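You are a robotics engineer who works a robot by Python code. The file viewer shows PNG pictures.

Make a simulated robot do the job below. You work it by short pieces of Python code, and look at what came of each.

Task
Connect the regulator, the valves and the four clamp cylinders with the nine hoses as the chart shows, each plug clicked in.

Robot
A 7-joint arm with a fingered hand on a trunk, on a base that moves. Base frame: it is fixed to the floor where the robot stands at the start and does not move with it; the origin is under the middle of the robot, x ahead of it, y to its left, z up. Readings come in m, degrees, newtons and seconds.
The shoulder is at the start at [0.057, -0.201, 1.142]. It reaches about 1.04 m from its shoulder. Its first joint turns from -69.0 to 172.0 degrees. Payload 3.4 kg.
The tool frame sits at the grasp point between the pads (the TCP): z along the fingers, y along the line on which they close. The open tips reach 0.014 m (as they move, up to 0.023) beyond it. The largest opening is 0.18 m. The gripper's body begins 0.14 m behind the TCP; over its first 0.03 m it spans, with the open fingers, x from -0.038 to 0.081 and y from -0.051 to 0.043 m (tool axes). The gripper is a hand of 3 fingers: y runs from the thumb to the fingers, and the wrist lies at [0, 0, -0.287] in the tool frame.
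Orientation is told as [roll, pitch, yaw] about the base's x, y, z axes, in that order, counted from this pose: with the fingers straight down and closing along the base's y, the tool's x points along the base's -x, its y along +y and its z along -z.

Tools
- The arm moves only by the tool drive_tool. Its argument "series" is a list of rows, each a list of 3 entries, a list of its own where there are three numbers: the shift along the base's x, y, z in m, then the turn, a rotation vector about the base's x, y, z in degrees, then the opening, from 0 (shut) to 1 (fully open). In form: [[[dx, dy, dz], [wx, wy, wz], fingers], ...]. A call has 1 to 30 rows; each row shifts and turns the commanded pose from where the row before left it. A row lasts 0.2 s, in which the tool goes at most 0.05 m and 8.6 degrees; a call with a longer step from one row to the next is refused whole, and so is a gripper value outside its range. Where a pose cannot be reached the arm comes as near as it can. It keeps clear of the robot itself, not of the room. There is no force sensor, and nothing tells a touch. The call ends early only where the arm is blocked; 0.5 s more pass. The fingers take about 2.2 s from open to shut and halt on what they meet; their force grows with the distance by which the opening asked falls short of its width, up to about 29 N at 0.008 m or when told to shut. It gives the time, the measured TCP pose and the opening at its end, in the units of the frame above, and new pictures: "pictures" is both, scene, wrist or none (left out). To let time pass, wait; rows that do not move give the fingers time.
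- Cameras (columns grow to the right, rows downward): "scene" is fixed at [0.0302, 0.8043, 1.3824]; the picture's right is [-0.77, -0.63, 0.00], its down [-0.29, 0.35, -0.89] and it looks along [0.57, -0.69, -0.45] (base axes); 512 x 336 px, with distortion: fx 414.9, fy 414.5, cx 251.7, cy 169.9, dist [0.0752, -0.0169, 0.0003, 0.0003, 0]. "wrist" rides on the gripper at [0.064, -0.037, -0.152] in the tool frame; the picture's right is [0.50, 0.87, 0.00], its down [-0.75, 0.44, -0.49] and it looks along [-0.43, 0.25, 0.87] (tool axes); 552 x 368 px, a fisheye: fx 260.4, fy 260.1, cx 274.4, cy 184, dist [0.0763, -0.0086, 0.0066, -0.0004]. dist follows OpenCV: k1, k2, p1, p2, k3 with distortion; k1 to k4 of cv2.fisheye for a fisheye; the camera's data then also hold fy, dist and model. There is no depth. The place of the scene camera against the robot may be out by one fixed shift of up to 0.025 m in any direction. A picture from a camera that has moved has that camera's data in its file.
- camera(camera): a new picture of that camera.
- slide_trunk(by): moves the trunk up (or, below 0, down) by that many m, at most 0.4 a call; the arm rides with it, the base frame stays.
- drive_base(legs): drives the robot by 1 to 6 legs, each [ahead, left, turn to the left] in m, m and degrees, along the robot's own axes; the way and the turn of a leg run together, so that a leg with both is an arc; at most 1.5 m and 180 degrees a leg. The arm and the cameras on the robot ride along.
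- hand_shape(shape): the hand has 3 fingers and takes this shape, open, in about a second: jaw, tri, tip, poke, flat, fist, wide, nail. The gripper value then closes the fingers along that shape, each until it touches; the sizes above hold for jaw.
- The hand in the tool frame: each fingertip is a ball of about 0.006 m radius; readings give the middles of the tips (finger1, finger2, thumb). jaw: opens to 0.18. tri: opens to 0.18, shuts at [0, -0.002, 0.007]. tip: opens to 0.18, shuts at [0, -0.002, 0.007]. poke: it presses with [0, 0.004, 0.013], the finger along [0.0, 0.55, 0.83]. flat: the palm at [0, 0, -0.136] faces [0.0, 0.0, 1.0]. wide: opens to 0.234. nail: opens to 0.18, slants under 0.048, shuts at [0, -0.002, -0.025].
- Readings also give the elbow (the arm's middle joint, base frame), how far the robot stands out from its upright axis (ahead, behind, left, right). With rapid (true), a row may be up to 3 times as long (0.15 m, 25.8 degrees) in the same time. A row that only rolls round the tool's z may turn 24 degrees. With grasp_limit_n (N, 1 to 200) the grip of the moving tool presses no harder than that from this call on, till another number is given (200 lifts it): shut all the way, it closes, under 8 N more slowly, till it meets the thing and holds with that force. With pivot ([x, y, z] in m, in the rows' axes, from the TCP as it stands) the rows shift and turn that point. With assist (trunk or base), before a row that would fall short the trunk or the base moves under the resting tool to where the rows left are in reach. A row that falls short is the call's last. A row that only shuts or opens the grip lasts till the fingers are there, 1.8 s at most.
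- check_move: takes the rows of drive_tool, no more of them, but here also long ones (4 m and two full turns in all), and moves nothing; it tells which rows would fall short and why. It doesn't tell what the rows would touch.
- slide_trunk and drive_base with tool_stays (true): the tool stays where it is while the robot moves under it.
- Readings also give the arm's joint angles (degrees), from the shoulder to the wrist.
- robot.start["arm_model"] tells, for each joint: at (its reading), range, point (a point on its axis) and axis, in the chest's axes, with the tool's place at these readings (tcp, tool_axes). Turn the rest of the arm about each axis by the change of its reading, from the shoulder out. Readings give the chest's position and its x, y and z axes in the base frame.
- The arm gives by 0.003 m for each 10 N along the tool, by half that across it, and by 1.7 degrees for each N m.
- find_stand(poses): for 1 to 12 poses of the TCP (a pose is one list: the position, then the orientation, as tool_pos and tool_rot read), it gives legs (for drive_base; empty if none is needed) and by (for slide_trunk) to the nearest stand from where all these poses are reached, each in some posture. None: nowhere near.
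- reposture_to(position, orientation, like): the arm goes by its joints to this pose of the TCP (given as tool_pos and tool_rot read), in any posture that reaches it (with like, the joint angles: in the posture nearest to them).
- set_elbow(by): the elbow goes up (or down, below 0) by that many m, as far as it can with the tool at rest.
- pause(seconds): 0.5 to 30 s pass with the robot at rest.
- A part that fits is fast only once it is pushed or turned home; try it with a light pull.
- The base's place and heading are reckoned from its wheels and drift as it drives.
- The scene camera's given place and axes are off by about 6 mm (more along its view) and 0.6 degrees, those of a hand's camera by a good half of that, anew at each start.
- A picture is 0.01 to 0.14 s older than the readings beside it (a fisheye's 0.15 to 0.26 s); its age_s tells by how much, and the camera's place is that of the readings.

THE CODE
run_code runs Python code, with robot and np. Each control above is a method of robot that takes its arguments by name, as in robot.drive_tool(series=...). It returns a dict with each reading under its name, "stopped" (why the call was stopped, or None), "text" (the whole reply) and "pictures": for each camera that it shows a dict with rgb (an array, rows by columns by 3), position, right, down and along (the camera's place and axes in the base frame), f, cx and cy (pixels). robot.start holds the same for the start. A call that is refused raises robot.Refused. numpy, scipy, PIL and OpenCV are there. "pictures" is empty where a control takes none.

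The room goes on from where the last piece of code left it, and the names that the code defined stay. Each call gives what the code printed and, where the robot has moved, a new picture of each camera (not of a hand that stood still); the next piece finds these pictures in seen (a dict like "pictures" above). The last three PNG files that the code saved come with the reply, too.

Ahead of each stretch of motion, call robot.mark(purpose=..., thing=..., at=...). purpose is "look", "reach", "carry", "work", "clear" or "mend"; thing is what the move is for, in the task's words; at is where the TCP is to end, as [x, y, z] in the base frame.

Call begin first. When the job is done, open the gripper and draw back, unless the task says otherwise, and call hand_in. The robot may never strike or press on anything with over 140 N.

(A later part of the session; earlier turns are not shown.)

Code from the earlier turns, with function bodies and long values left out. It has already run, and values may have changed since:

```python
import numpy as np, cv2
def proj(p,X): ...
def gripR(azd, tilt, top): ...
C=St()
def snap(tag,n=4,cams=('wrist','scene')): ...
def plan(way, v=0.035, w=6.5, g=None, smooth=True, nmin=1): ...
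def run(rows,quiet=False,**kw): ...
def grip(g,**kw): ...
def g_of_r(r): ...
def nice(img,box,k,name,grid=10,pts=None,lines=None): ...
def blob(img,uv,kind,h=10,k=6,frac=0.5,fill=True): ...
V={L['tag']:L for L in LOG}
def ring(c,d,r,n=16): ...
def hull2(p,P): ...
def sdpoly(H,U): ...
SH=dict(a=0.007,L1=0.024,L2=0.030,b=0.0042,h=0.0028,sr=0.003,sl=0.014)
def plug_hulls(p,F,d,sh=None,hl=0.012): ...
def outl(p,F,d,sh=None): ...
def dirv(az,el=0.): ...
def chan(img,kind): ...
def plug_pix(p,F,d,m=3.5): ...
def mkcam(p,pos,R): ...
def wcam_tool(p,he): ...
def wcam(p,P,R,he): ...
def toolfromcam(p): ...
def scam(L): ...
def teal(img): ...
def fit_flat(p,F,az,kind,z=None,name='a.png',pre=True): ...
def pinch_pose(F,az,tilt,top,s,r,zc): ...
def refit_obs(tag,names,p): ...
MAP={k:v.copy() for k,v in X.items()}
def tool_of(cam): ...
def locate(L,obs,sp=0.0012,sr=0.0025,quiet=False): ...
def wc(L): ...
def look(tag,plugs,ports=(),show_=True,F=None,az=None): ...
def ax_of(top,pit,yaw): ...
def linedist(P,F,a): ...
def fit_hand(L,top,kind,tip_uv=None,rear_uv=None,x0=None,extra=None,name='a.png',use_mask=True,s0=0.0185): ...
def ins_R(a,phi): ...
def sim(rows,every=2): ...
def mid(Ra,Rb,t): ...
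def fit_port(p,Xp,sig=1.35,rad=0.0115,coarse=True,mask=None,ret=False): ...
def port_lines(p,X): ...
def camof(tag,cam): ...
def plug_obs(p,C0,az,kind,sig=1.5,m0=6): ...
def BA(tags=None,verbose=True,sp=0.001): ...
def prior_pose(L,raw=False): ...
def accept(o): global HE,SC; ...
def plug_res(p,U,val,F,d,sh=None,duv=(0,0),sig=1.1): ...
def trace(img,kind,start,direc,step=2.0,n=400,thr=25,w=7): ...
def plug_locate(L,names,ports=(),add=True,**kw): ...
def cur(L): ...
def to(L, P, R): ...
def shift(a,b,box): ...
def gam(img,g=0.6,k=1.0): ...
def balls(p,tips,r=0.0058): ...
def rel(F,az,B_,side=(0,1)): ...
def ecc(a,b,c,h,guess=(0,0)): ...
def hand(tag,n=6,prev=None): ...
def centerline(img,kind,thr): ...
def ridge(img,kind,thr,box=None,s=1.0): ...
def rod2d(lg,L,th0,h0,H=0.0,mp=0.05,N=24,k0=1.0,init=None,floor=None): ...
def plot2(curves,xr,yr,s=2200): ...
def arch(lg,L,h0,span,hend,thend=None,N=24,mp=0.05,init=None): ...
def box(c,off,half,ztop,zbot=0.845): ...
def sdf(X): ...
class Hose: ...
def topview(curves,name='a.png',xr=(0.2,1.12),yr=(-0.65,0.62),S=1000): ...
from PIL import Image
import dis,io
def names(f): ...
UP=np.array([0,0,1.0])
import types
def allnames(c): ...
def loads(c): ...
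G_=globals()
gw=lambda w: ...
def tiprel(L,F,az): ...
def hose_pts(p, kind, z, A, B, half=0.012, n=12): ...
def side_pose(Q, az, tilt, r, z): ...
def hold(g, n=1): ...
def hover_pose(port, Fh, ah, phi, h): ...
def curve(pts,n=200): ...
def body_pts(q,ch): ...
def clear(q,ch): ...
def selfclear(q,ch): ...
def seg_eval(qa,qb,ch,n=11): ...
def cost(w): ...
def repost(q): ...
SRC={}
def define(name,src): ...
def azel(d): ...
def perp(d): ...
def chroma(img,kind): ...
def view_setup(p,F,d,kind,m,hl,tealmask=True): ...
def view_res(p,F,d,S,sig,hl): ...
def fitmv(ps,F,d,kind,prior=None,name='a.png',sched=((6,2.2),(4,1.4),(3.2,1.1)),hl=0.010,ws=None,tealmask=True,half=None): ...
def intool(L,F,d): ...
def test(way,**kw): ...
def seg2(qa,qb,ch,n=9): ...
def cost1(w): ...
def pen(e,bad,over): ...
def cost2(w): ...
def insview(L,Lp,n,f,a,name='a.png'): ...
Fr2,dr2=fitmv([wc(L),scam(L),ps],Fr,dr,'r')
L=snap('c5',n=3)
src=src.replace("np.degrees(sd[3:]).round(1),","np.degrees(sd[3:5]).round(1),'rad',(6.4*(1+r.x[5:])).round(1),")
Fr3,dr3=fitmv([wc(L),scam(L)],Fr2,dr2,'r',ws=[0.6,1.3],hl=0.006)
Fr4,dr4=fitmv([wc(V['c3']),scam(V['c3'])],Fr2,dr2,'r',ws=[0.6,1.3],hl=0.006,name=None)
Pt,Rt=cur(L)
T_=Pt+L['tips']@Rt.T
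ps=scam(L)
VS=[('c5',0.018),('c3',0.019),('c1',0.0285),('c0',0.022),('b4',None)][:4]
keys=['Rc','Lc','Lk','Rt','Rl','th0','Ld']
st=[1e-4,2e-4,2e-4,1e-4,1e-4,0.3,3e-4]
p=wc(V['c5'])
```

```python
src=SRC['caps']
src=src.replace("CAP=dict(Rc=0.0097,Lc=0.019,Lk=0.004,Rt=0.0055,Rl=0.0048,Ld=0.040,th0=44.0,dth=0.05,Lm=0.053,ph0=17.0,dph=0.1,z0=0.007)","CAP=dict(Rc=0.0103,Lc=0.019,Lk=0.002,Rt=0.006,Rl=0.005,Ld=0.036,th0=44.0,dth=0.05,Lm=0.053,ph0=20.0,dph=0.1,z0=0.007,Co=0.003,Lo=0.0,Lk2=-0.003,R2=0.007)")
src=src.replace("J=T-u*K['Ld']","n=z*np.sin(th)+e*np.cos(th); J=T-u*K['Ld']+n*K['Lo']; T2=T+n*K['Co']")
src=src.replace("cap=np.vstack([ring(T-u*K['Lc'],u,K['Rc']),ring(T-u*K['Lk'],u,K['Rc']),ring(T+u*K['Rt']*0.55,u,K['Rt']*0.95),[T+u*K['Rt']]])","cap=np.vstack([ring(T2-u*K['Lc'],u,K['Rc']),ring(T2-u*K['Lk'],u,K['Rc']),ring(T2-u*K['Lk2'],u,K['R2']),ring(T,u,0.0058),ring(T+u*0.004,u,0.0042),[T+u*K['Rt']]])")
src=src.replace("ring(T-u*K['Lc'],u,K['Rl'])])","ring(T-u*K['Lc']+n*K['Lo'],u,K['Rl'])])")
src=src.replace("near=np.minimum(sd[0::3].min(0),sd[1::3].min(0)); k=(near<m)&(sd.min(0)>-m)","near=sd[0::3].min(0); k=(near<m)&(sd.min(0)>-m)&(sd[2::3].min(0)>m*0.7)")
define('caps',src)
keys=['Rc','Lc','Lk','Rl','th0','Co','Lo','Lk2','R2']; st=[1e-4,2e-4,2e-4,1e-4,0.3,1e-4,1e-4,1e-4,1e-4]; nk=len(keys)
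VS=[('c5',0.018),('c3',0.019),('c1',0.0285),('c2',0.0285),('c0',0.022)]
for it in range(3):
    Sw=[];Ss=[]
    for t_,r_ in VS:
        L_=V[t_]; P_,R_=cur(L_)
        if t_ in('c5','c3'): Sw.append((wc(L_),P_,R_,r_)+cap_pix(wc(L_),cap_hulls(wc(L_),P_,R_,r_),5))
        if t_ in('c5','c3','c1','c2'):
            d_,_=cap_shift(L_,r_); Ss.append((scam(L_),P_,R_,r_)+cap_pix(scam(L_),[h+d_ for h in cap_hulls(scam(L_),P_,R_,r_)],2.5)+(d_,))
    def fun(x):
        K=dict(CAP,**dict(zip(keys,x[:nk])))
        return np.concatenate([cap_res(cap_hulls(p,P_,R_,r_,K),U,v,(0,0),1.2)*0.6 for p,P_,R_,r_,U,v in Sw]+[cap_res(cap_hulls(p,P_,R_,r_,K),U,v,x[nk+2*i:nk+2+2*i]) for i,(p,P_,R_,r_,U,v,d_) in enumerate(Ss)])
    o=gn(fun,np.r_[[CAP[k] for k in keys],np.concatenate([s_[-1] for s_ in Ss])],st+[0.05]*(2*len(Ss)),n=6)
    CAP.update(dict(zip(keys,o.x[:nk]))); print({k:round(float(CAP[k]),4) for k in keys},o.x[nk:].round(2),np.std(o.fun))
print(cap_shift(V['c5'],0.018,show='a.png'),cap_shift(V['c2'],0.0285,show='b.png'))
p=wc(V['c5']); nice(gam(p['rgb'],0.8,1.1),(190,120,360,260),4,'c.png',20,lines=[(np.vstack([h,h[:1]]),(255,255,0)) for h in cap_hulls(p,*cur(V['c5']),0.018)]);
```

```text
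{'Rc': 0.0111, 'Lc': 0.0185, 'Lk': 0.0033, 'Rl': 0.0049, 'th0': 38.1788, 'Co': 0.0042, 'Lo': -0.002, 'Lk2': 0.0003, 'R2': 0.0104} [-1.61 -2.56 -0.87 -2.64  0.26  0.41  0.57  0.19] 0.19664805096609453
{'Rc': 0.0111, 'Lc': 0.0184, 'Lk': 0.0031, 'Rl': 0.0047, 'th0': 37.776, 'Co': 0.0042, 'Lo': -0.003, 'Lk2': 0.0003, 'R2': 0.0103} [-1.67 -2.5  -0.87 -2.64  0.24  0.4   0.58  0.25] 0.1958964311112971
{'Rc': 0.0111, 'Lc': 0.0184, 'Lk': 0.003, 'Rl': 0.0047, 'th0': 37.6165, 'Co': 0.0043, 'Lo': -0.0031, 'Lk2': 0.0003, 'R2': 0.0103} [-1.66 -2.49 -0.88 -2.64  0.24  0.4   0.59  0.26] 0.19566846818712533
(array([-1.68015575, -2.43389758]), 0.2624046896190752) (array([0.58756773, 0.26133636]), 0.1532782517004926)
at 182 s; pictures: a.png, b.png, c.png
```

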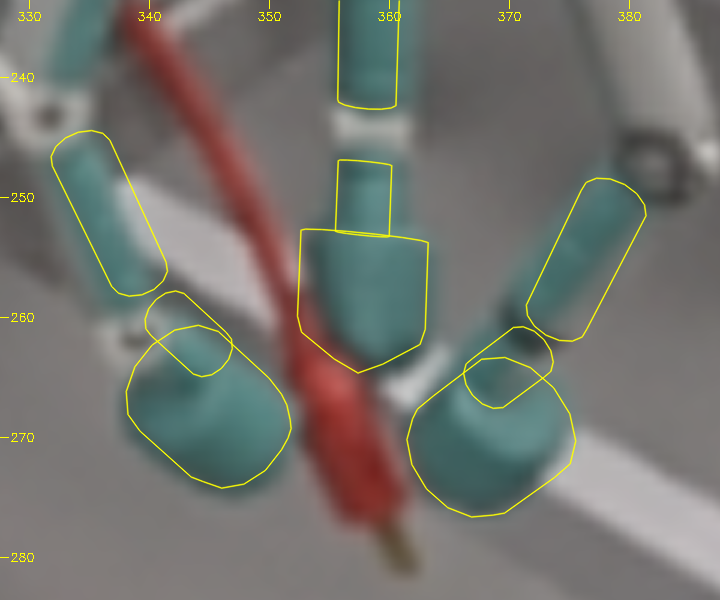

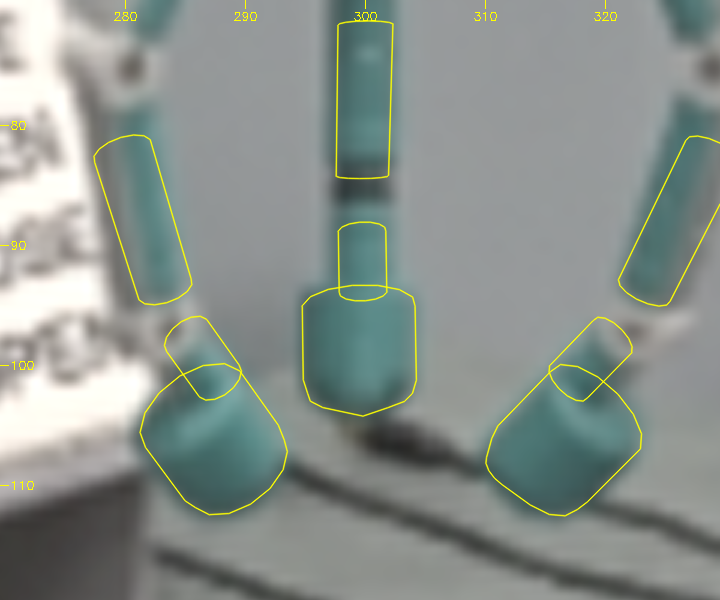

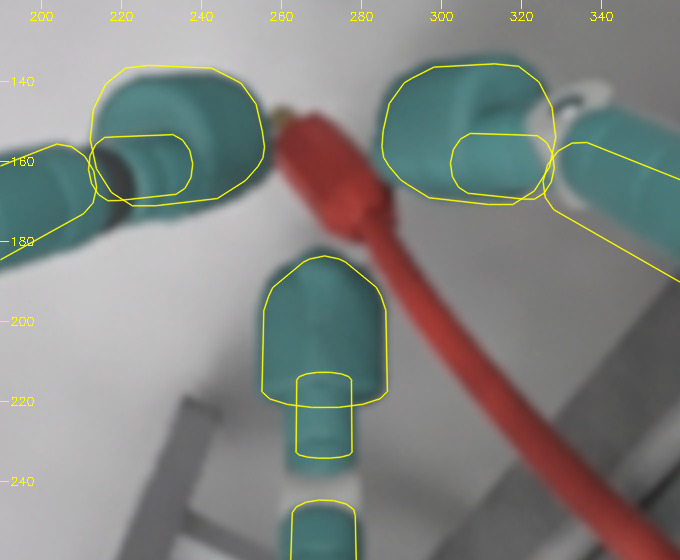

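```python
CAPB=np.array([0.4,0.3])
define('scam2','''
def scam2(L,**kw):
    d,e=cap_shift(L,**kw); d=d-CAPB; p=dict(scam(L)); print('cap shift',d.round(2),'rms %.2f'%e); p['cx']+=d[0]; p['cy']+=d[1]; return p
''')
L=V['c5']
Fr3,dr3=fitmv([wc(L),scam2(L,r=0.018)],Fr2-[0,0,0.008],dr2,'r',ws=[0.8,1.2],hl=0.006)
intool(L,Fr3,dr3);
L3=V['c3']; Fr4,dr4=fitmv([wc(L3),scam2(L3,r=0.019)],Fr2-[0,0,0.005],dr2,'r',ws=[0.8,1.2],hl=0.006,name='b.png')
intool(L,Fr4,dr4);
```

```text
cap shift [-2.08 -2.73] rms 0.26
Traceback (most recent call last):
  File "code136", line 8, in <module>
    Fr3,dr3=fitmv([wc(L),scam2(L,r=0.018)],Fr2-[0,0,0.008],dr2,'r',ws=[0.8,1.2],hl=0.006)
            ~~~~~^^^^^^^^^^^^^^^^^^^^^^^^^^^^^^^^^^^^^^^^^^^^^^^^^^^^^^^^^^^^^^^^^^^^^^^^
TypeError: hull2() takes 1 positional argument but 2 were given
at 182 s; pictures: none, as the robot has not moved
```

```python
K_=dict(CAP)
define('caps',SRC['caps'].replace('hull2','hullU')); CAP.update(K_)
ins=[(i.opname,i.argval) for i in dis.get_instructions(plug_hulls)]
print([ins[k:k+4] for k,i in enumerate(ins) if i[1]=='hull2'][:1]); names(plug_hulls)
def hull2(p,X): return hullU(proj(p,X))
def define(name,src):
    import re
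    new=set(re.findall(r'^def (\w+)',src,re.M)); old=set(re.findall(r'^def (\w+)',SRC.get(name,''),re.M))
    cl=[n for n in new-old if n in globals()]
    if cl: print('WARNING overwriting',cl)
    SRC[name]=src; exec(src,globals())
print([n for n in ('ring','perp','curve','chroma','hold','test','ok','clear','cmd','adj','upright','fa','gn','azel') if any(n in loads(f_.__code__) for k_,f_ in list(G_.items()) if isinstance(f_,types.FunctionType) and f_.__globals__ is G_ and f_.__code__.co_filename.startswith('code') and int(f_.__code__.co_filename[4:])<64)])
```

```text
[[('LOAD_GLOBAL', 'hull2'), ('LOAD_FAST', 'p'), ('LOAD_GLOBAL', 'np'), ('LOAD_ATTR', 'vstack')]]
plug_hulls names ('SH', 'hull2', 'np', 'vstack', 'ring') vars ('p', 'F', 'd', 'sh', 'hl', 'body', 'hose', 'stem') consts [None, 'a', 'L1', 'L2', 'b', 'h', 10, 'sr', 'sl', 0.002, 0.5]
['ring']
at 182 s; pictures: none, as the robot has not moved
```

```python
L=V['c5']
Fr3,dr3=fitmv([wc(L),scam2(L,r=0.018)],Fr2-[0,0,0.008],dr2,'r',ws=[0.8,1.2],hl=0.006)
intool(L,Fr3,dr3);
L3=V['c3']; Fr4,dr4=fitmv([wc(L3),scam2(L3,r=0.019)],Fr2-[0,0,0.005],dr2,'r',ws=[0.8,1.2],hl=0.006,name='b.png')
intool(L,Fr4,dr4);
```

```text
cap shift [-1.68 -2.43] rms 0.26
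Traceback (most recent call last):
  File "code138", line 3, in <module>
    Fr3,dr3=fitmv([wc(L),scam2(L,r=0.018)],Fr2-[0,0,0.008],dr2,'r',ws=[0.8,1.2],hl=0.006)
            ~~~~~^^^^^^^^^^^^^^^^^^^^^^^^^^^^^^^^^^^^^^^^^^^^^^^^^^^^^^^^^^^^^^^^^^^^^^^^
TypeError: ring() takes 3 positional arguments but 4 were given
at 182 s; pictures: none, as the robot has not moved
```

```python
K_=dict(CAP)
src=SRC['caps'].replace("def ring(c,u,r):\n    a,b=perp(u); return c+r*(_c[:,:1]*a+_c[:,1:]*b)","def ring(c,u,r,n=14):\n    a,b=perp(u); return c+r*(_c[:,:1]*a+_c[:,1:]*b)")
src=src[:src.index("def scam2")]
define('caps',src); CAP.update(K_); exec(SRC['scam2'])
L=V['c5']
Fr3,dr3=fitmv([wc(L),scam2(L,r=0.018)],Fr2-[0,0,0.008],dr2,'r',ws=[0.8,1.2],hl=0.006)
intool(L,Fr3,dr3);
L3=V['c3']; Fr4,dr4=fitmv([wc(L3),scam2(L3,r=0.019)],Fr2-[0,0,0.005],dr2,'r',ws=[0.8,1.2],hl=0.006,name='b.png')
intool(L,Fr4,dr4);
```

```text
cap shift [-2.08 -2.73] rms 0.26
F [0.2898 0.1233 0.7632] az,el [-175.3  -58.1] sd mm [0.2 0.4 0.9] deg [1.  1.1] rad [6.2 6.3] rms 0.13
in tool: s 20.3 off [1.9 4.8] alpha 24.8 dir -103
cap shift [-1.29 -2.95] rms 0.26
F [0.2909 0.1221 0.7634] az,el [-174.3  -56.9] sd mm [0.2 0.3 0.7] deg [1.1 1.3] rad [6.2 6.6] rms 0.12
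in tool: s 20.2 off [1.1 6.3] alpha 26.0 dir -104
at 182 s; pictures: a.png, b.png
```

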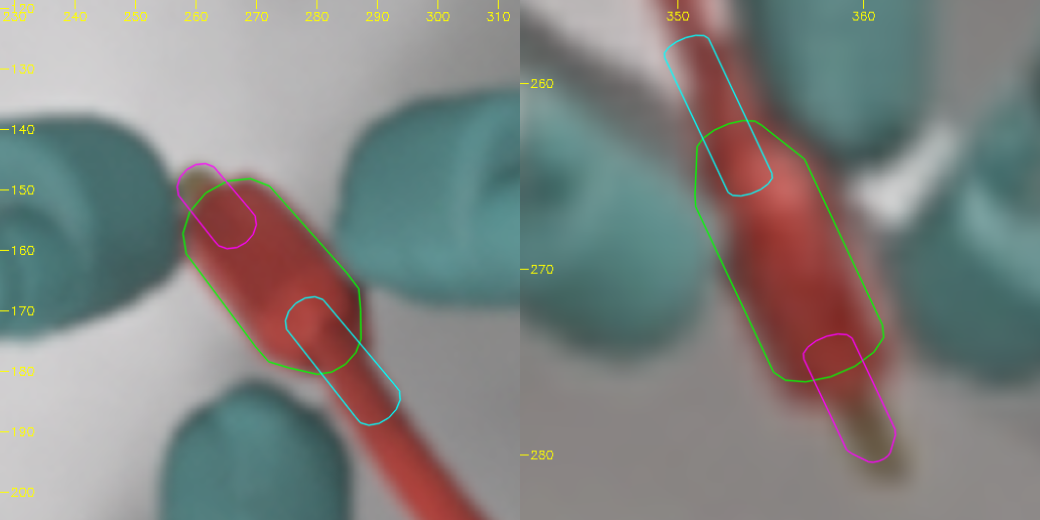

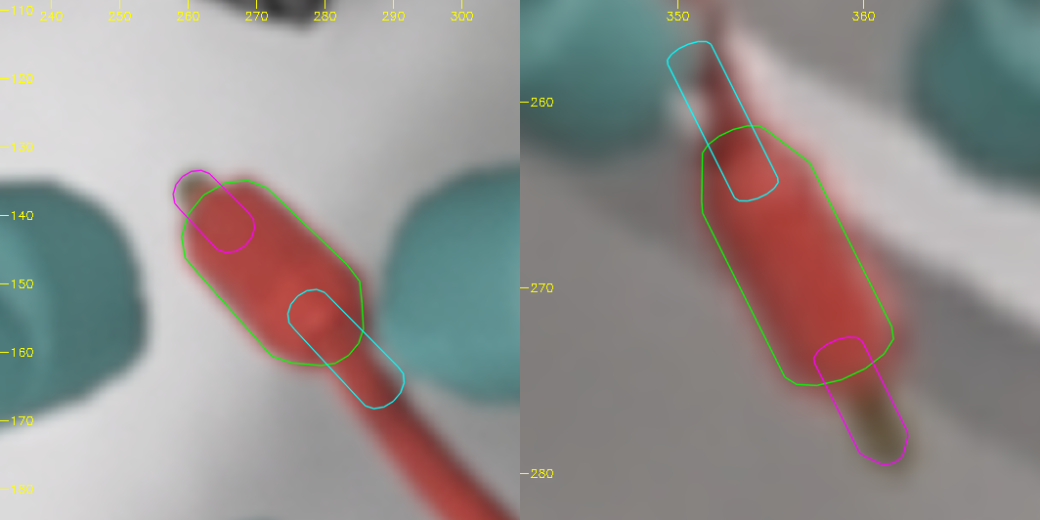

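```python
Pt,Rt=cur(L)
Fg=Fr3*0.6+Fr4*0.4+[0,0,0.001]; dg=dirv(-175,-57.5)
z_=dirv(-175,-84.5); Rg=frame_top(z_,dirv(174)); Pg=encl_pose(Fg,dg,Rg,0.012)+Rg[:,1]*0.0012
print(fclear(Pg,Rg,0.018),(Pg-Pt)*1e3)
Pc,Rc=to(L,Pg,Rg)
robot.mark(purpose='reach',thing='red hose second plug',at=Pg.round(3).tolist())
rows=plan([(Pc,Rc)],v=0.005,nmin=3)+hold(g_of_r(0.018),1)+hold(gw(0.017),1)+hold(gw(0.012),3)
run(rows,grasp_limit_n=3); print(C.tips*1e3)
L=snap('c6',n=2); V['c6']=L
ovl(L,[fa(L,12,24,-4),fa(L,12,16,-4)])
```

```text
0.009206719848291215 [ 1.98095223 -0.04325357 -7.35269084]
t 184.2 stopped None pos [0.3009, 0.115, 0.7787] rot [-5.3, -1.1, -95.8] w 0.0175 | err mm [-1.1 -0.9 -0.8] deg [0.34 0.02 0.15]
   q [46.9, 40.7, -99.4, 131.1, 45.6, -85.7, 100.8] elbow [0.2712, -0.2394, 1.1256] tip r [13.3 12.7 12.8] z [5.9 6.9 7. ]
[[ 11.7   6.3   5.9]
 [-11.3   5.8   6.9]
 [  0.5 -12.8   7. ]]
at 184 s; pictures: scene, wrist, a.png
```

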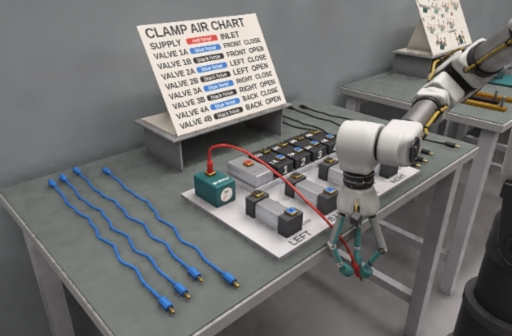

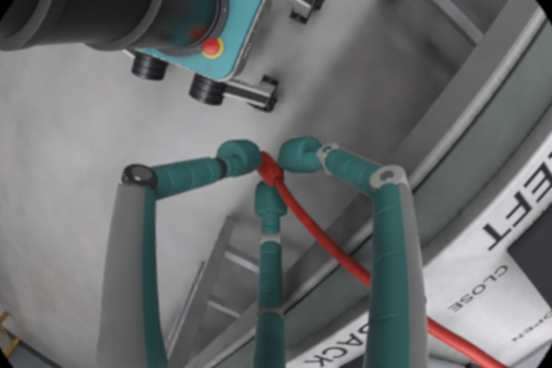

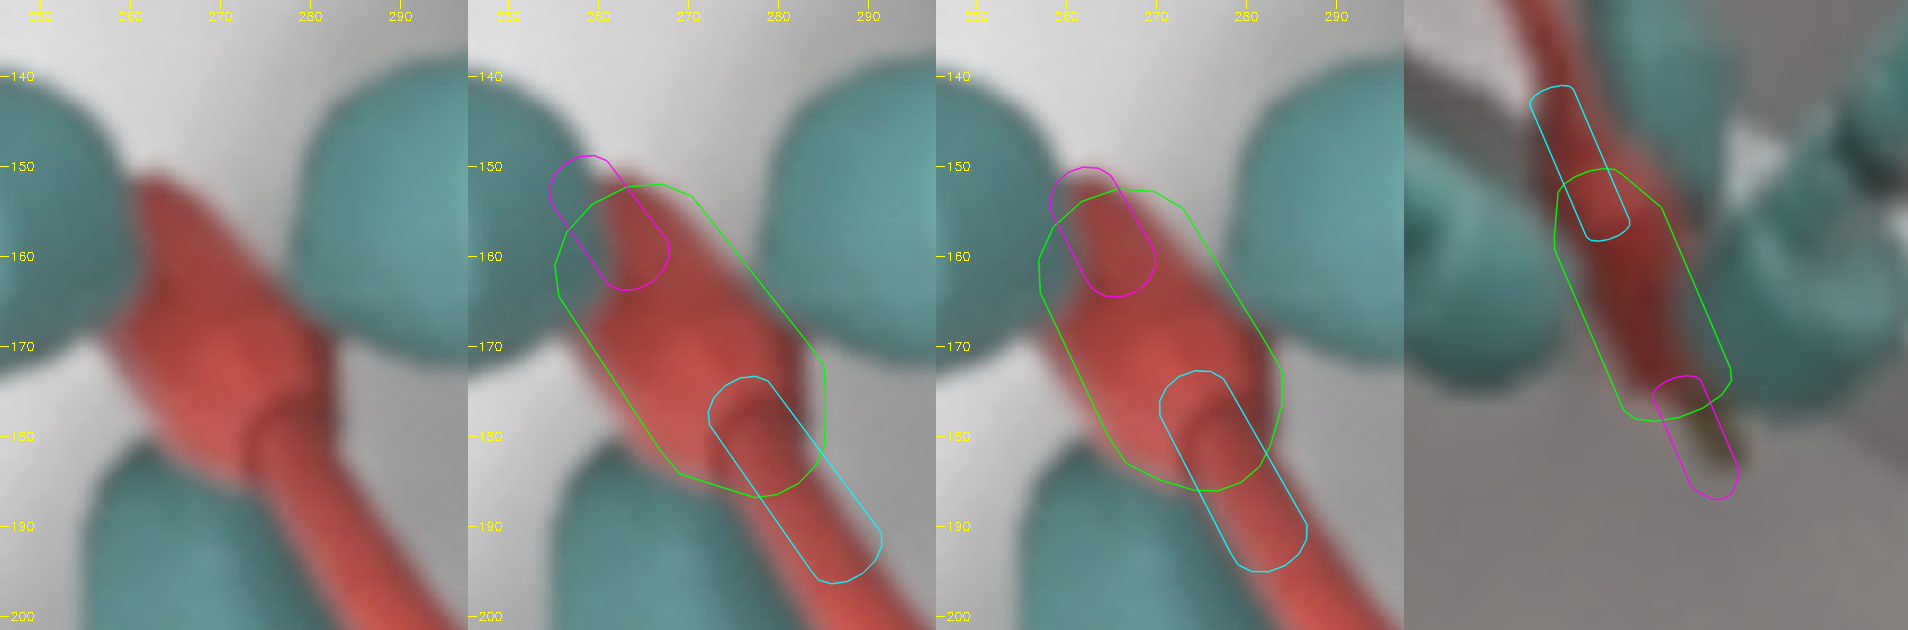

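```python
run(hold(0.0,5),grasp_limit_n=18); print(C.tips*1e3)
L=snap('c7',n=1,cams=('wrist',)); V['c7']=L
ovl(L,[fa(L,13,22,-4),fa(L,13,14,-2)],name='b.png')
even=lambda t:(t[0,0]-t[1,0])<21.0 and ((t[0,1]+t[1,1])/2-t[2,1])>13.5
print(even(C.tips*1e3))
if even(C.tips*1e3):
    Fh,ah=fa(L,14,16,0)
    Pe,Re=hover_pose(MAP['INL'],Fh,ah,52,0.028)
    way=[cmd([0.292,0.12,0.86],gripR(180,3,'th')),cmd([0.34,0.10,0.98],gripR(-172,-3,'th')),cmd([0.50,0.04,1.02],gripR(-150,-10,'th')),cmd(Pe+[-0.025,-0.018,0.025],mid(gripR(-150,-10,'th'),Re,0.85)),cmd(Pe,Re)]
    robot.mark(purpose='carry',thing='red hose second plug',at=Pe.round(3).tolist())
    if mv(way,v=0.032,settle=2):
        L=snap('c8',n=2); V['c8']=L; print(C.tips*1e3); aloc(L)
        def hovview(L,n,f,a,name='a.png'):
            pw=wc(L); ps=scam(L); Pt,Rt=cur(L); Fw=Pt+Rt@f; aw=Rt@a; c_=proj(ps,MAP[n])[0].astype(int)
            a_=nice(gam(ps['rgb'],0.8,1.1),(c_[0]-16,c_[1]-34,c_[0]+16,c_[1]+8),20,None,0,lines=outl(ps,Fw,aw))
            b_=nice(gam(pw['rgb'],0.75,1.15),(238,111,298,195),10,None,10,lines=outl(pw,Fw,aw))
            c2=nice(gam(pw['rgb'],0.75,1.15),(243,111,298,195),10,None,10)
            Image.fromarray(np.hstack([a_,b_,c2])).save(name)
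        SH['a']=0.0064
        hovview(L,'INL',Fh,ah)
```

```text
t 185.6 stopped None pos [0.3009, 0.1149, 0.7787] rot [-5.3, -1.1, -95.8] w 0.0166 | err mm [-1.1 -1.  -0.8] deg [0.34 0.02 0.15]
   q [46.9, 40.7, -99.4, 131.1, 45.7, -85.7, 100.8] elbow [0.2712, -0.2394, 1.1256] tip r [10.3 12.  10.1] z [6.  6.6 4.5]
[[  9.    5.    6. ]
 [-10.3   6.2   6.6]
 [ -0.4 -10.1   4.5]]
True
NOT RUN: would fall short: row 4, 5, 6, 7 (row 4: joint 4, 6 at its end (1 is at the shoulder); short by 0.005 m and 0.0 degrees; another posture of the arm reaches the last pose; with assist the robot looks for a place from which the rows are in reach)
fingertips at the last pose, as now bent (base frame): [[0.636, 0.08, 0.969], [0.651, 0.07, 0.969], [0.634, 0.063, 0.966]]
at 186 s; pictures: scene, wrist, b.png
```

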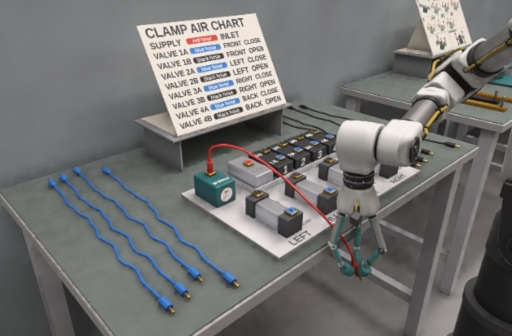

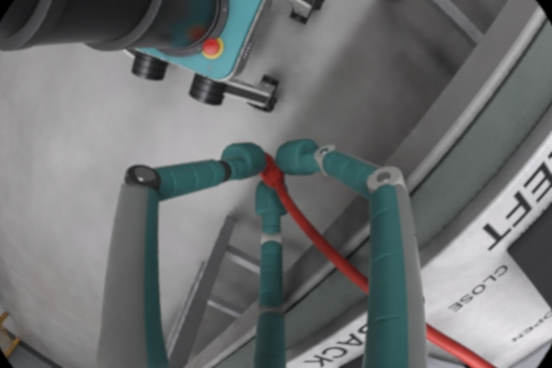

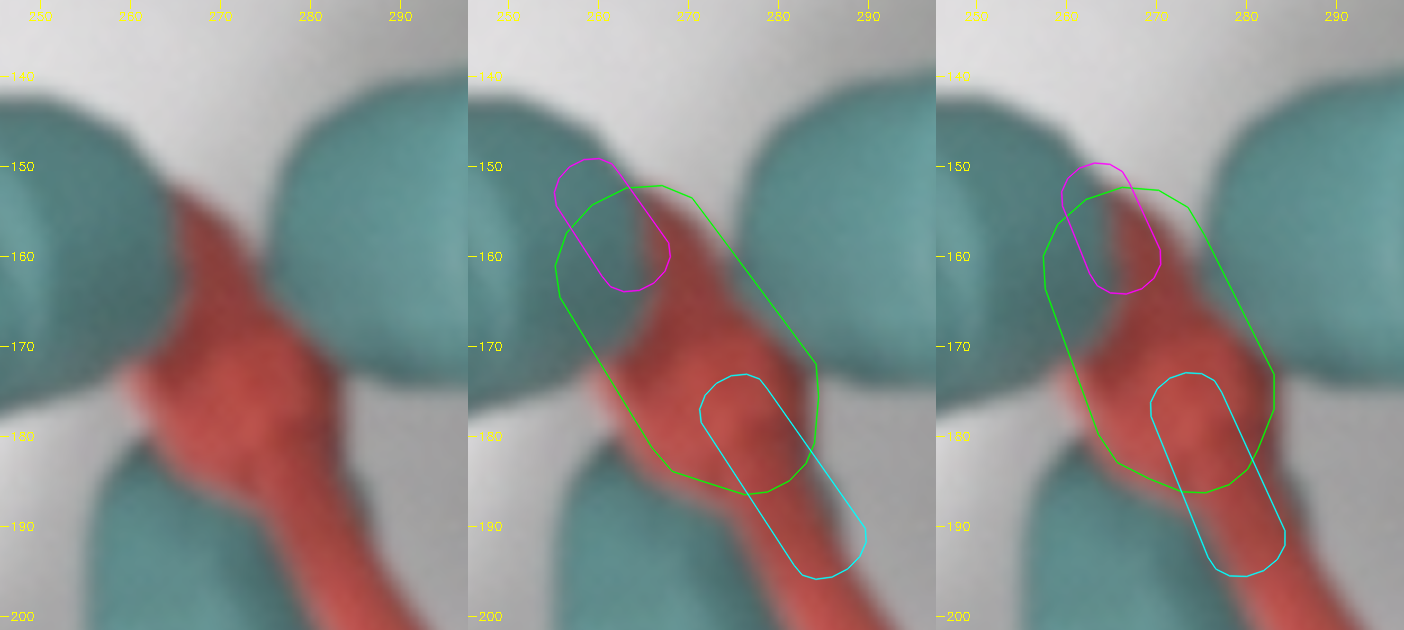

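```python
def hovview(L,n,f,a,name='a.png'):
    pw=wc(L); ps=scam(L); Pt,Rt=cur(L); Fw=Pt+Rt@f; aw=Rt@a; c_=proj(ps,MAP[n])[0].astype(int)
    a_=nice(gam(ps['rgb'],0.8,1.1),(c_[0]-16,c_[1]-34,c_[0]+16,c_[1]+8),20,None,0,lines=outl(ps,Fw,aw))
    b_=nice(gam(pw['rgb'],0.75,1.15),(238,111,298,195),10,None,10,lines=outl(pw,Fw,aw))
    c2=nice(gam(pw['rgb'],0.75,1.15),(243,111,298,195),10,None,10)
    Image.fromarray(np.hstack([a_,b_,c2])).save(name)
SH['a']=0.0064
Fh,ah=fa(L,12.5,18,-5)
Pe,Re=hover_pose(MAP['INL'],Fh,ah,52,0.028)
way=[cmd([0.293,0.13,0.83],gripR(178,9,'th')),cmd([0.32,0.14,0.905],gripR(-178,12,'th')),cmd([0.41,0.10,0.995],gripR(-168,4,'th')),cmd([0.53,0.045,1.02],gripR(-150,-10,'th')),cmd(Pe+[-0.025,-0.018,0.025],mid(gripR(-150,-10,'th'),Re,0.85)),cmd(Pe,Re)]
robot.mark(purpose='carry',thing='red hose second plug',at=Pe.round(3).tolist())
if mv(way,v=0.032,settle=2):
    L=snap('c8',n=2); V['c8']=L; print(C.tips*1e3); aloc(L)
    hovview(L,'INL',Fh,ah)
```

```text
t 189.9 stopped None pos [0.6412, 0.0691, 0.9726] rot [18.1, 5.2, -53.2] w 0.0159 | err mm [ 1.6 -1.1  0.7] deg [ 0.22  0.04 -0.28]
   q [68.9, 45.3, -77.8, 108.1, 71.8, -73.0, 25.2] elbow [0.3255, -0.2612, 1.2431] tip r [ 9.5 12.  10.1] z [5.8 6.6 4.5]
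[[  7.8   5.4   5.8]
 [-10.3   6.2   6.6]
 [ -0.4 -10.1   4.5]]
located [0.6415 0.0765 0.9744] vs prior [ 0.2 -1.1  2.5] {'1A': 0.3, '2A': 0.2, '3A': 0.3, '3B': 1.3}
at 190 s; pictures: scene, wrist, a.png
```

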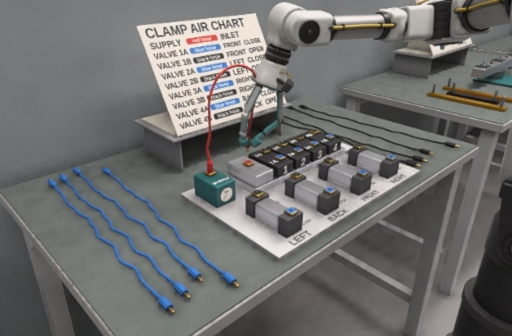

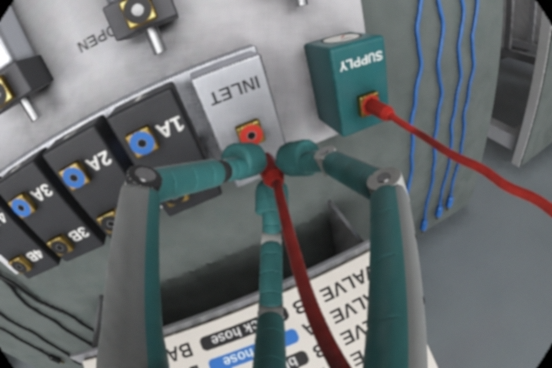

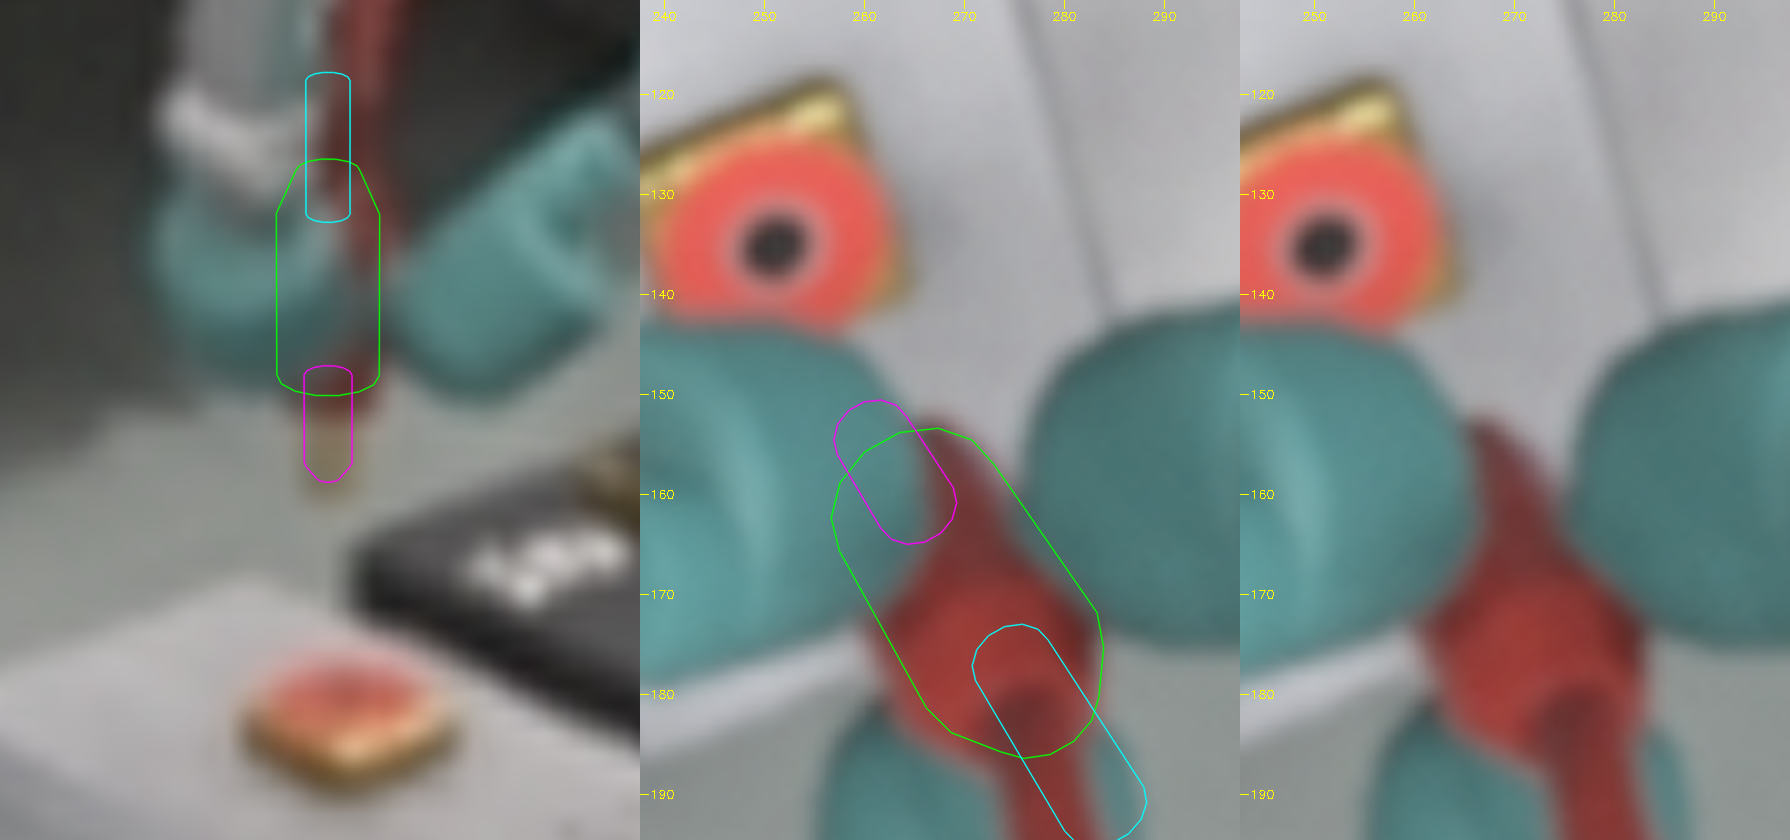

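```python
define('inhand','''
def inhand(L,kind,f0,a0,D=0.0108,name='a.png',scene=True,wD=1.0,tips=None,ps2=None,hl=0.006):
    Pt,Rt=cur(L); T=Pt+(L['tips'] if tips is None else tips)@Rt.T
    def pr(F,d):
        w=T-F; dist=np.linalg.norm(w-np.outer(w@d,d),axis=1)
        return np.r_[(dist-dist.mean())/0.0008*wD,(dist.mean()-D)/0.001]
    ps=[wc(L)]+([ps2 or scam(L)] if scene else [])
    F,d=fitmv(ps,Pt+Rt@f0,Rt@a0,kind,prior=pr,name=name,ws=[1,1.3],sched=((4,1.5),(3,1.0)),hl=hl)
    w=T-F; f,a=Rt.T@(F-Pt),Rt.T@d
    print('tips s',(-w@d*1e3).round(1),'dist',(np.linalg.norm(w-np.outer(w@d,d),axis=1)*1e3).round(1),'f',(f*1e3).round(1),'pitch %.1f yaw %.1f'%(np.degrees(np.arctan2(-a[1],a[2])),np.degrees(np.arcsin(a[0]))))
    return f,a
''')
L=snap('c8',n=8); V['c8']=L; aloc(L)
f1_,a1_=inhand(L,'r',Fh,ah)
print(cap_shift(L,tips=L['tips']))
f2_,a2_=inhand(L,'r',Fh,ah,scene=False,name='b.png')
X=port_seen(L,'INL'); Pt,Rt=cur(L)
for f_,a_ in ((Fh,ah),(f1_,a1_),(f2_,a2_)): print('tip vs port',((Pt+Rt@(f_+a_*SH['sl'])-X)*1e3).round(1),'axis',(Rt@a_).round(3))
print(X,MAP['INL'])
```

```text
located [0.6415 0.0765 0.9744] vs prior [ 0.2 -1.1  2.5] {'1A': 0.3, '2A': 0.2, '3A': 0.2, '3B': 1.3}
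F [0.6437 0.0766 0.9608] az,el [  1.7 -81.4] sd mm [0.5 0.1 0.8] deg [0.6 1.1] rad [5.8 5.5] rms 0.35
tips s [10.5  6.7  7.4] dist [10.6 11.7  9.2] f [-2.4 -2.4 13.3] pitch 10.9 yaw -10.0
(array([0.05638768, 0.5749154 ]), 0.32605696834103104)
F [0.6454 0.0769 0.9623] az,el [  4.1 -75. ] sd mm [1.1 0.1 1.7] deg [0.6 1.2] rad [5.7] rms 0.32
tips s [9.2 4.5 7.3] dist [10.5 10.4 10.4] f [-3.1 -0.5 12.3] pitch 5.2 yaw -13.0
tip vs port [ 1.9 -1.4 30.5] axis [ 0.     0.001 -1.   ]
tip vs port [ 4.7 -2.6 35.2] axis [ 0.15   0.005 -0.989]
tip vs port [ 7.9 -2.2 37.1] axis [ 0.258  0.018 -0.966]
[0.64109757 0.07933266 0.91173123] [0.64062974 0.07818769 0.91173123]
at 190 s; pictures: a.png, b.png
```

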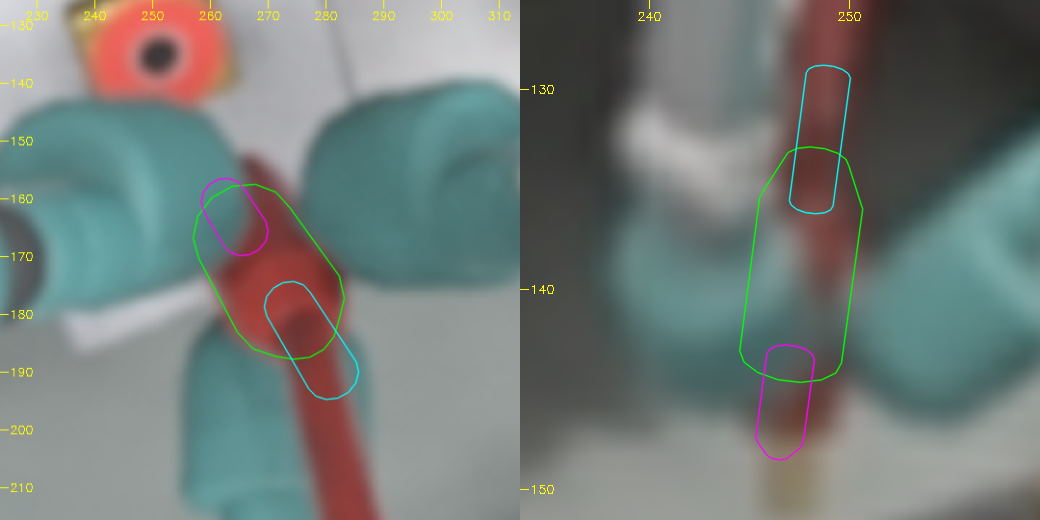

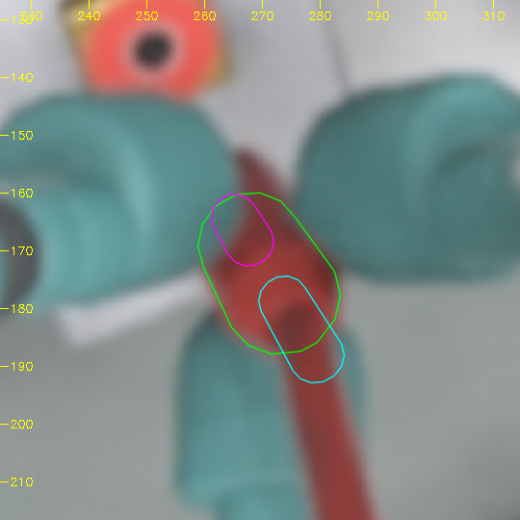

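```python
define('inh2','''
def maps(p,kind):
    I=p['rgb'].astype(np.float32); R_,G_,B_=I[...,0],I[...,1],I[...,2]
    tl=np.clip(((np.minimum(G_,B_)-R_)/(I.sum(2)+30)*3-0.04)/0.15,0,1)*(B_<G_*1.18+4)
    tl=cv2.GaussianBlur(cv2.dilate(tl,np.ones((3,3),np.uint8)),(0,0),0.7)
    if kind=='k':
        g=I.mean(2); lo=cv2.erode(g,np.ones((5,5),np.uint8)); hi=cv2.dilate(g,np.ones((5,5),np.uint8))
        ref=p.get('dark',62.); ref=np.minimum(np.maximum(lo,20),ref); fr=np.clip((np.maximum(hi,ref+30)-g)/(np.maximum(hi,ref+30)-ref),0,1)*(1-np.clip(tl*1.5,0,1))
    else:
        u=R_-G_ if kind=='r' else B_-G_
        loc=np.maximum(cv2.dilate(u,np.ones((5,5),np.uint8)),0.30*I.mean(2)+12); fr=np.clip(u/(0.9*loc),0,1)
    return fr,tl,np.clip(G_-B_,0,None)/(I.mean(2)+25)
def v2_setup(p,F,d,kind,m):
    H=plug_hulls(p,F,d,hl=0.02); A=np.vstack([H[0],H[2]]); h_,w_=p['rgb'].shape[:2]
    x0,y0=np.maximum(np.floor(A.min(0)-m-1),0).astype(int); x1,y1=np.minimum(np.ceil(A.max(0)+m+1),[w_-1,h_-1]).astype(int)
    X,Y=np.meshgrid(np.arange(x0,x1+1),np.arange(y0,y1+1)); U=np.c_[X.ravel(),Y.ravel()].astype(float)
    sb,sh_,ss=[sdp(h,U) for h in H]; k=np.minimum(sb,ss)<m; sc=p['f']/np.linalg.norm(F-p['position'])
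    hose=np.clip((sc*0.002+0.8-sh_[k])/1.0,0,1); U=U[k]; i,j=U[:,0].astype(int),U[:,1].astype(int)
    if '_m'+kind not in p: p['_m'+kind]=maps(p,kind)
    fr,tl,ye=p['_m'+kind]; return U,fr[j,i],tl[j,i],ye[j,i],hose,(ss[k]<m)*np.clip(1-tl[j,i]*1.2,0,1)
def v2_res(p,F,d,S,sig,ka):
    U,fr,tl,ye,hose,ws=S; H=plug_hulls(p,F,d,sh=dict(SH,a=0.0064*(1+ka)),hl=0.004); al=lambda sd:0.5-0.5*erf(sd/(sig*1.4142))
    b=al(sdp(H[0],U)); st=al(sdp(H[2],U))*(1-b)
    r1=np.maximum(0,fr-b-0.5*st)*(1-hose)-np.maximum(0,b-fr-tl)
    A=np.c_[np.ones(len(U)),st]*ws[:,None]; c=np.linalg.solve(A.T@A+np.diag([0.5,0.3]),A.T@(ye*ws)+[0,0.3*0.3]); r2=(ye*ws-A@c)/0.3
    r=np.r_[r1,r2*1.2]; return r/np.sqrt(1+(r/0.6)**2)/0.3
def fit2(ps,F,d,kind,prior=None,name='a.png',sched=((4,1.4),(2.8,0.95)),ws=None,off=None,raw=True):
    F=np.array(F,float); d=np.array(d,float)/np.linalg.norm(d); n=len(ps); ws=ws or [1]*n; off=off or [0.02]*n; ex=np.zeros(3*n)
    sh=lambda p,e:dict(p,cx=p['cx']+e[1],cy=p['cy']+e[2])
    for p in ps: p['_m'+kind]=maps(p,kind)
    for m,sig in sched:
        Ss=[v2_setup(sh(p,ex[3*i:3*i+3]),F,d,kind,m) for i,p in enumerate(ps)]; u,v=perp(d); Cn=F-d*0.012
        def un(x):
            d_=d+u*x[3]+v*x[4]; d_/=np.linalg.norm(d_); return Cn+x[:3]*1e-3+d_*0.012,d_
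        def fun(x):
            F_,d_=un(x); r=[v2_res(sh(p,x[5+3*i:8+3*i]),F_,d_,Ss[i],sig,x[5+3*i])*ws[i] for i,p in enumerate(ps)]
            if prior: r.append(np.atleast_1d(prior(F_,d_)))
            r.append(x*([0.03,0.03,0.03,1,1]+sum([[14,1/o,1/o] for o in off],[]))); return np.concatenate(r)
        r=gn(fun,np.r_[np.zeros(5),ex],[0.1,0.1,0.1,0.006,0.006]+[0.01,0.01,0.01]*n,n=12); F,d=un(r.x); ex=r.x[5:]
    sd=np.sqrt(np.diag(np.linalg.inv(r.jac.T@r.jac)))
    print('F',F.round(4),'az,el',np.round(azel(d),1),'sd',sd[:3].round(1),np.degrees(sd[3:5]).round(1),'rad/off',ex.round(2),'cost %.0f'%r.cost)
    if name:
        ims=[]
        for i,p in enumerate(ps):
            p=sh(p,ex[3*i:3*i+3]); c=proj(p,F-d*0.007)[0]; sc=p['f']/np.linalg.norm(F-p['position']); h=int(max(12,round(sc*0.022))); k=max(2,int(round(220/h)))
            c=np.clip(c,h,np.array(p['rgb'].shape[1::-1])-h-1).astype(int); g=gam(p['rgb'],0.75 if kind!='k' else 0.55,1.15); box=(c[0]-h,c[1]-h,c[0]+h,c[1]+h)
            if raw: ims.append(cv2.resize(nice(g,box,k,None,10),(440,440)))
            ims.append(cv2.resize(nice(g,box,k,None,10,lines=outl(p,F,d)),(440,440)))
        Image.fromarray(np.hstack(ims)).save(name)
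    return F,d
def inhand2(L,kind,f0,a0,D=0.0108,name='a.png',scene=True,tips=None,ps2=None,so=0.4):
    Pt,Rt=cur(L); T=Pt+(L['tips'] if tips is None else tips)@Rt.T
    def pr(F,d):
        w=T-F; dist=np.linalg.norm(w-np.outer(w@d,d),axis=1)
        return np.r_[(dist-dist.mean())/0.0006,(dist.mean()-D)/0.001]
    ps=[wc(L)]+([ps2 or scam(L)] if scene else [])
    F,d=fit2(ps,Pt+Rt@f0,Rt@a0,kind,prior=pr,name=name,ws=[1,1.3],off=[0.02,so][:len(ps)])
    w=T-F; f,a=Rt.T@(F-Pt),Rt.T@d
    print('tips s',(-w@d*1e3).round(1),'dist',(np.linalg.norm(w-np.outer(w@d,d),axis=1)*1e3).round(1),'f',(f*1e3).round(1),'pitch %.1f yaw %.1f'%(np.degrees(np.arctan2(-a[1],a[2])),np.degrees(np.arcsin(a[0]))))
    return f,a
''')
f1_,a1_=inhand2(L,'r',Fh,ah)
f2_,a2_=inhand2(L,'r',Fh,ah,scene=False,name=None)
for f_,a_ in ((Fh,ah),(f1_,a1_),(f2_,a2_)): print('tip vs port',((Pt+Rt@(f_+a_*SH['sl'])-X)*1e3).round(1),'axis',(Rt@a_).round(3))
print('test on the SUPPLY hover (used: f 2.2 -2.8 23.3, pitch 10.8 yaw 5.3)')
inhand2(V['b6'],'r',*fa(V['b6'],16,12,0),name='b.png');
```

```text
F [0.6429 0.0773 0.9546] az,el [159.1 -85.8] sd [0.4 0.1 0.6] [0.8 1.6] rad/off [ 0.06 -0.    0.    0.06  0.2   0.28] cost 45
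tips s [16.2 15.3 11.8] dist [10.5 10.4 10.4] f [-2.  -4.6 19.1] pitch 20.3 yaw -1.5
F [0.6417 0.0771 0.9552] az,el [171.8 -80.6] sd [0.4 0.1 0.6] [0.7 2.2] rad/off [ 0.05 -0.    0.  ] cost 35
tips s [15.7 15.8 10.6] dist [10.6 10.2 10.1] f [-1.3 -5.4 18.4] pitch 24.6 yaw 1.6
tip vs port [ 1.9 -1.4 30.5] axis [ 0.     0.001 -1.   ]
tip vs port [ 0.9 -1.7 28.9] axis [-0.069  0.026 -0.997]
tip vs port [-1.6 -1.9 29.6] axis [-0.161  0.023 -0.987]
test on the SUPPLY hover (used: f 2.2 -2.8 23.3, pitch 10.8 yaw 5.3)
F [0.6691 0.19   0.9629] az,el [-22.2 -76.1] sd [0.3 0.2 0.5] [0.9 1.4] rad/off [-0.01 -0.    0.    0.07  0.76  0.3 ] cost 64
tips s [17.4 20.8 14.6] dist [10.9  9.8 10.1] f [ 4.2 -4.5 22.3] pitch 18.0 yaw 13.4
at 190 s; pictures: a.png, b.png
```

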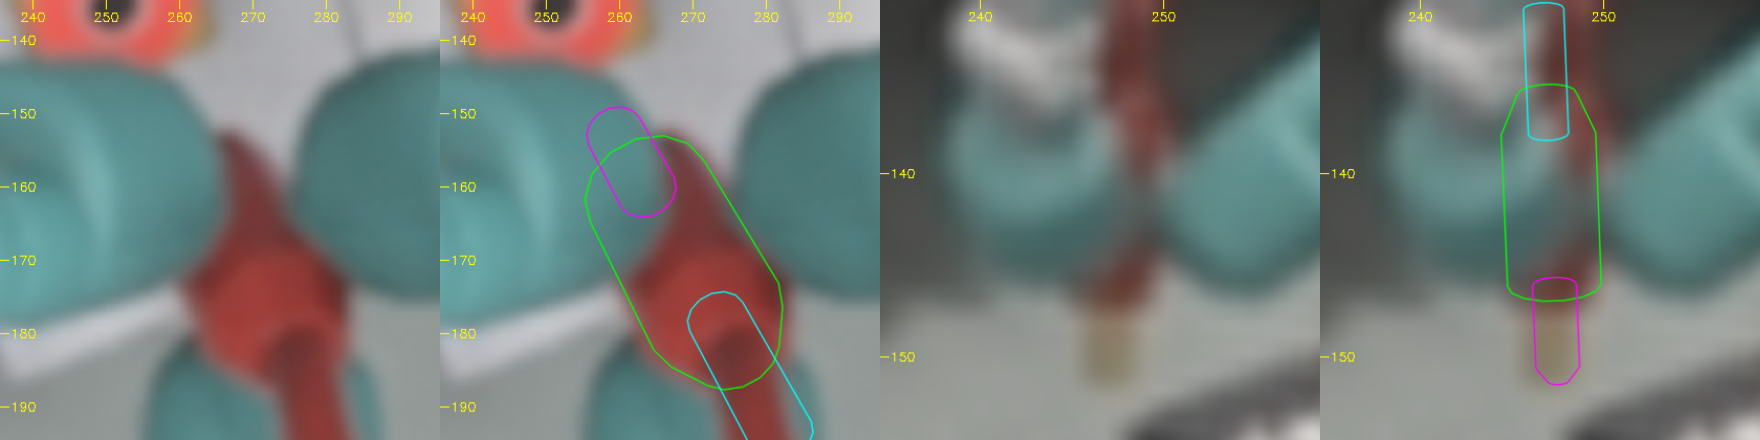

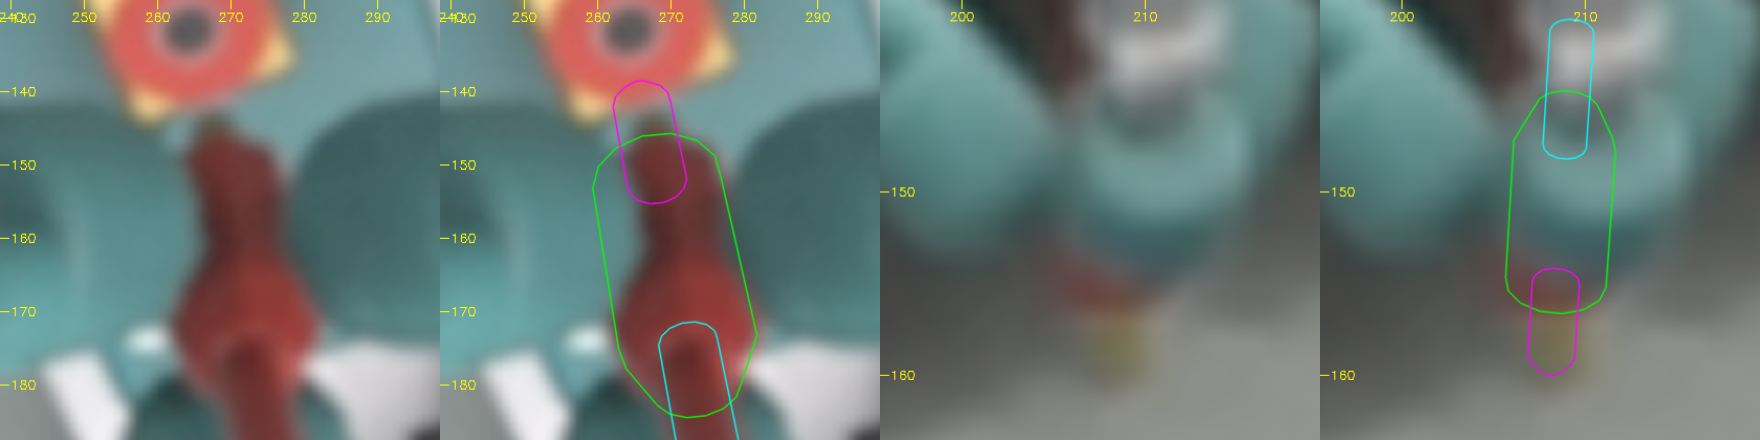

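```python
ims=[]
for t_ in ('c0','b7'):
    L_=V[t_]; aloc(L_); p=wc(L_); F_=MAP['SUP']+UP*(0.0062 if t_=='b7' else 0)
    c=proj(p,F_+UP*0.01)[0].astype(int); g=gam(p['rgb'],0.7,1.2); box=(c[0]-22,c[1]-30,c[0]+22,c[1]+30)
    ims+=[nice(g,box,10,None,10),nice(g,box,10,None,10,lines=outl(p,F_,-UP)+[(proj(p,np.vstack([ring(F_+UP*s_,UP,r_)]*2)),(255,255,0)) for s_,r_ in ((0.0275,0.0027),)])]
Image.fromarray(np.hstack(ims)).save('a.png')
ims=[]
for p in (wc(V['c8']),scam(V['c8'])):
    c=proj(p,MAP['SUP']+UP*0.014)[0].astype(int); h=26 if p['f']<300 else 13; g=gam(p['rgb'],0.8,1.1); box=(c[0]-h,c[1]-h,c[0]+h,c[1]+h)
    ims+=[nice(g,box,234//h,None,10),nice(g,box,234//h,None,10,lines=outl(p,MAP['SUP'],-UP))]
Image.fromarray(np.hstack(ims)).save('b.png')
```

```text
located [0.6656 0.1916 0.942 ] vs prior [-1.6  1.8  0.9] {'INL': 0.2, 'LO': 0.3, 'BO': 0.5, '1A': 1.0, '1B': 1.5}
located [0.6664 0.1916 0.9503] vs prior [-1.5  1.9  1.2] {'INL': 0.4, 'LO': 0.2, 'BO': 0.5, '1A': 0.9, '1B': 1.3, '2A': 1.0, '2B': 1.1}
at 190 s; pictures: a.png, b.png
```

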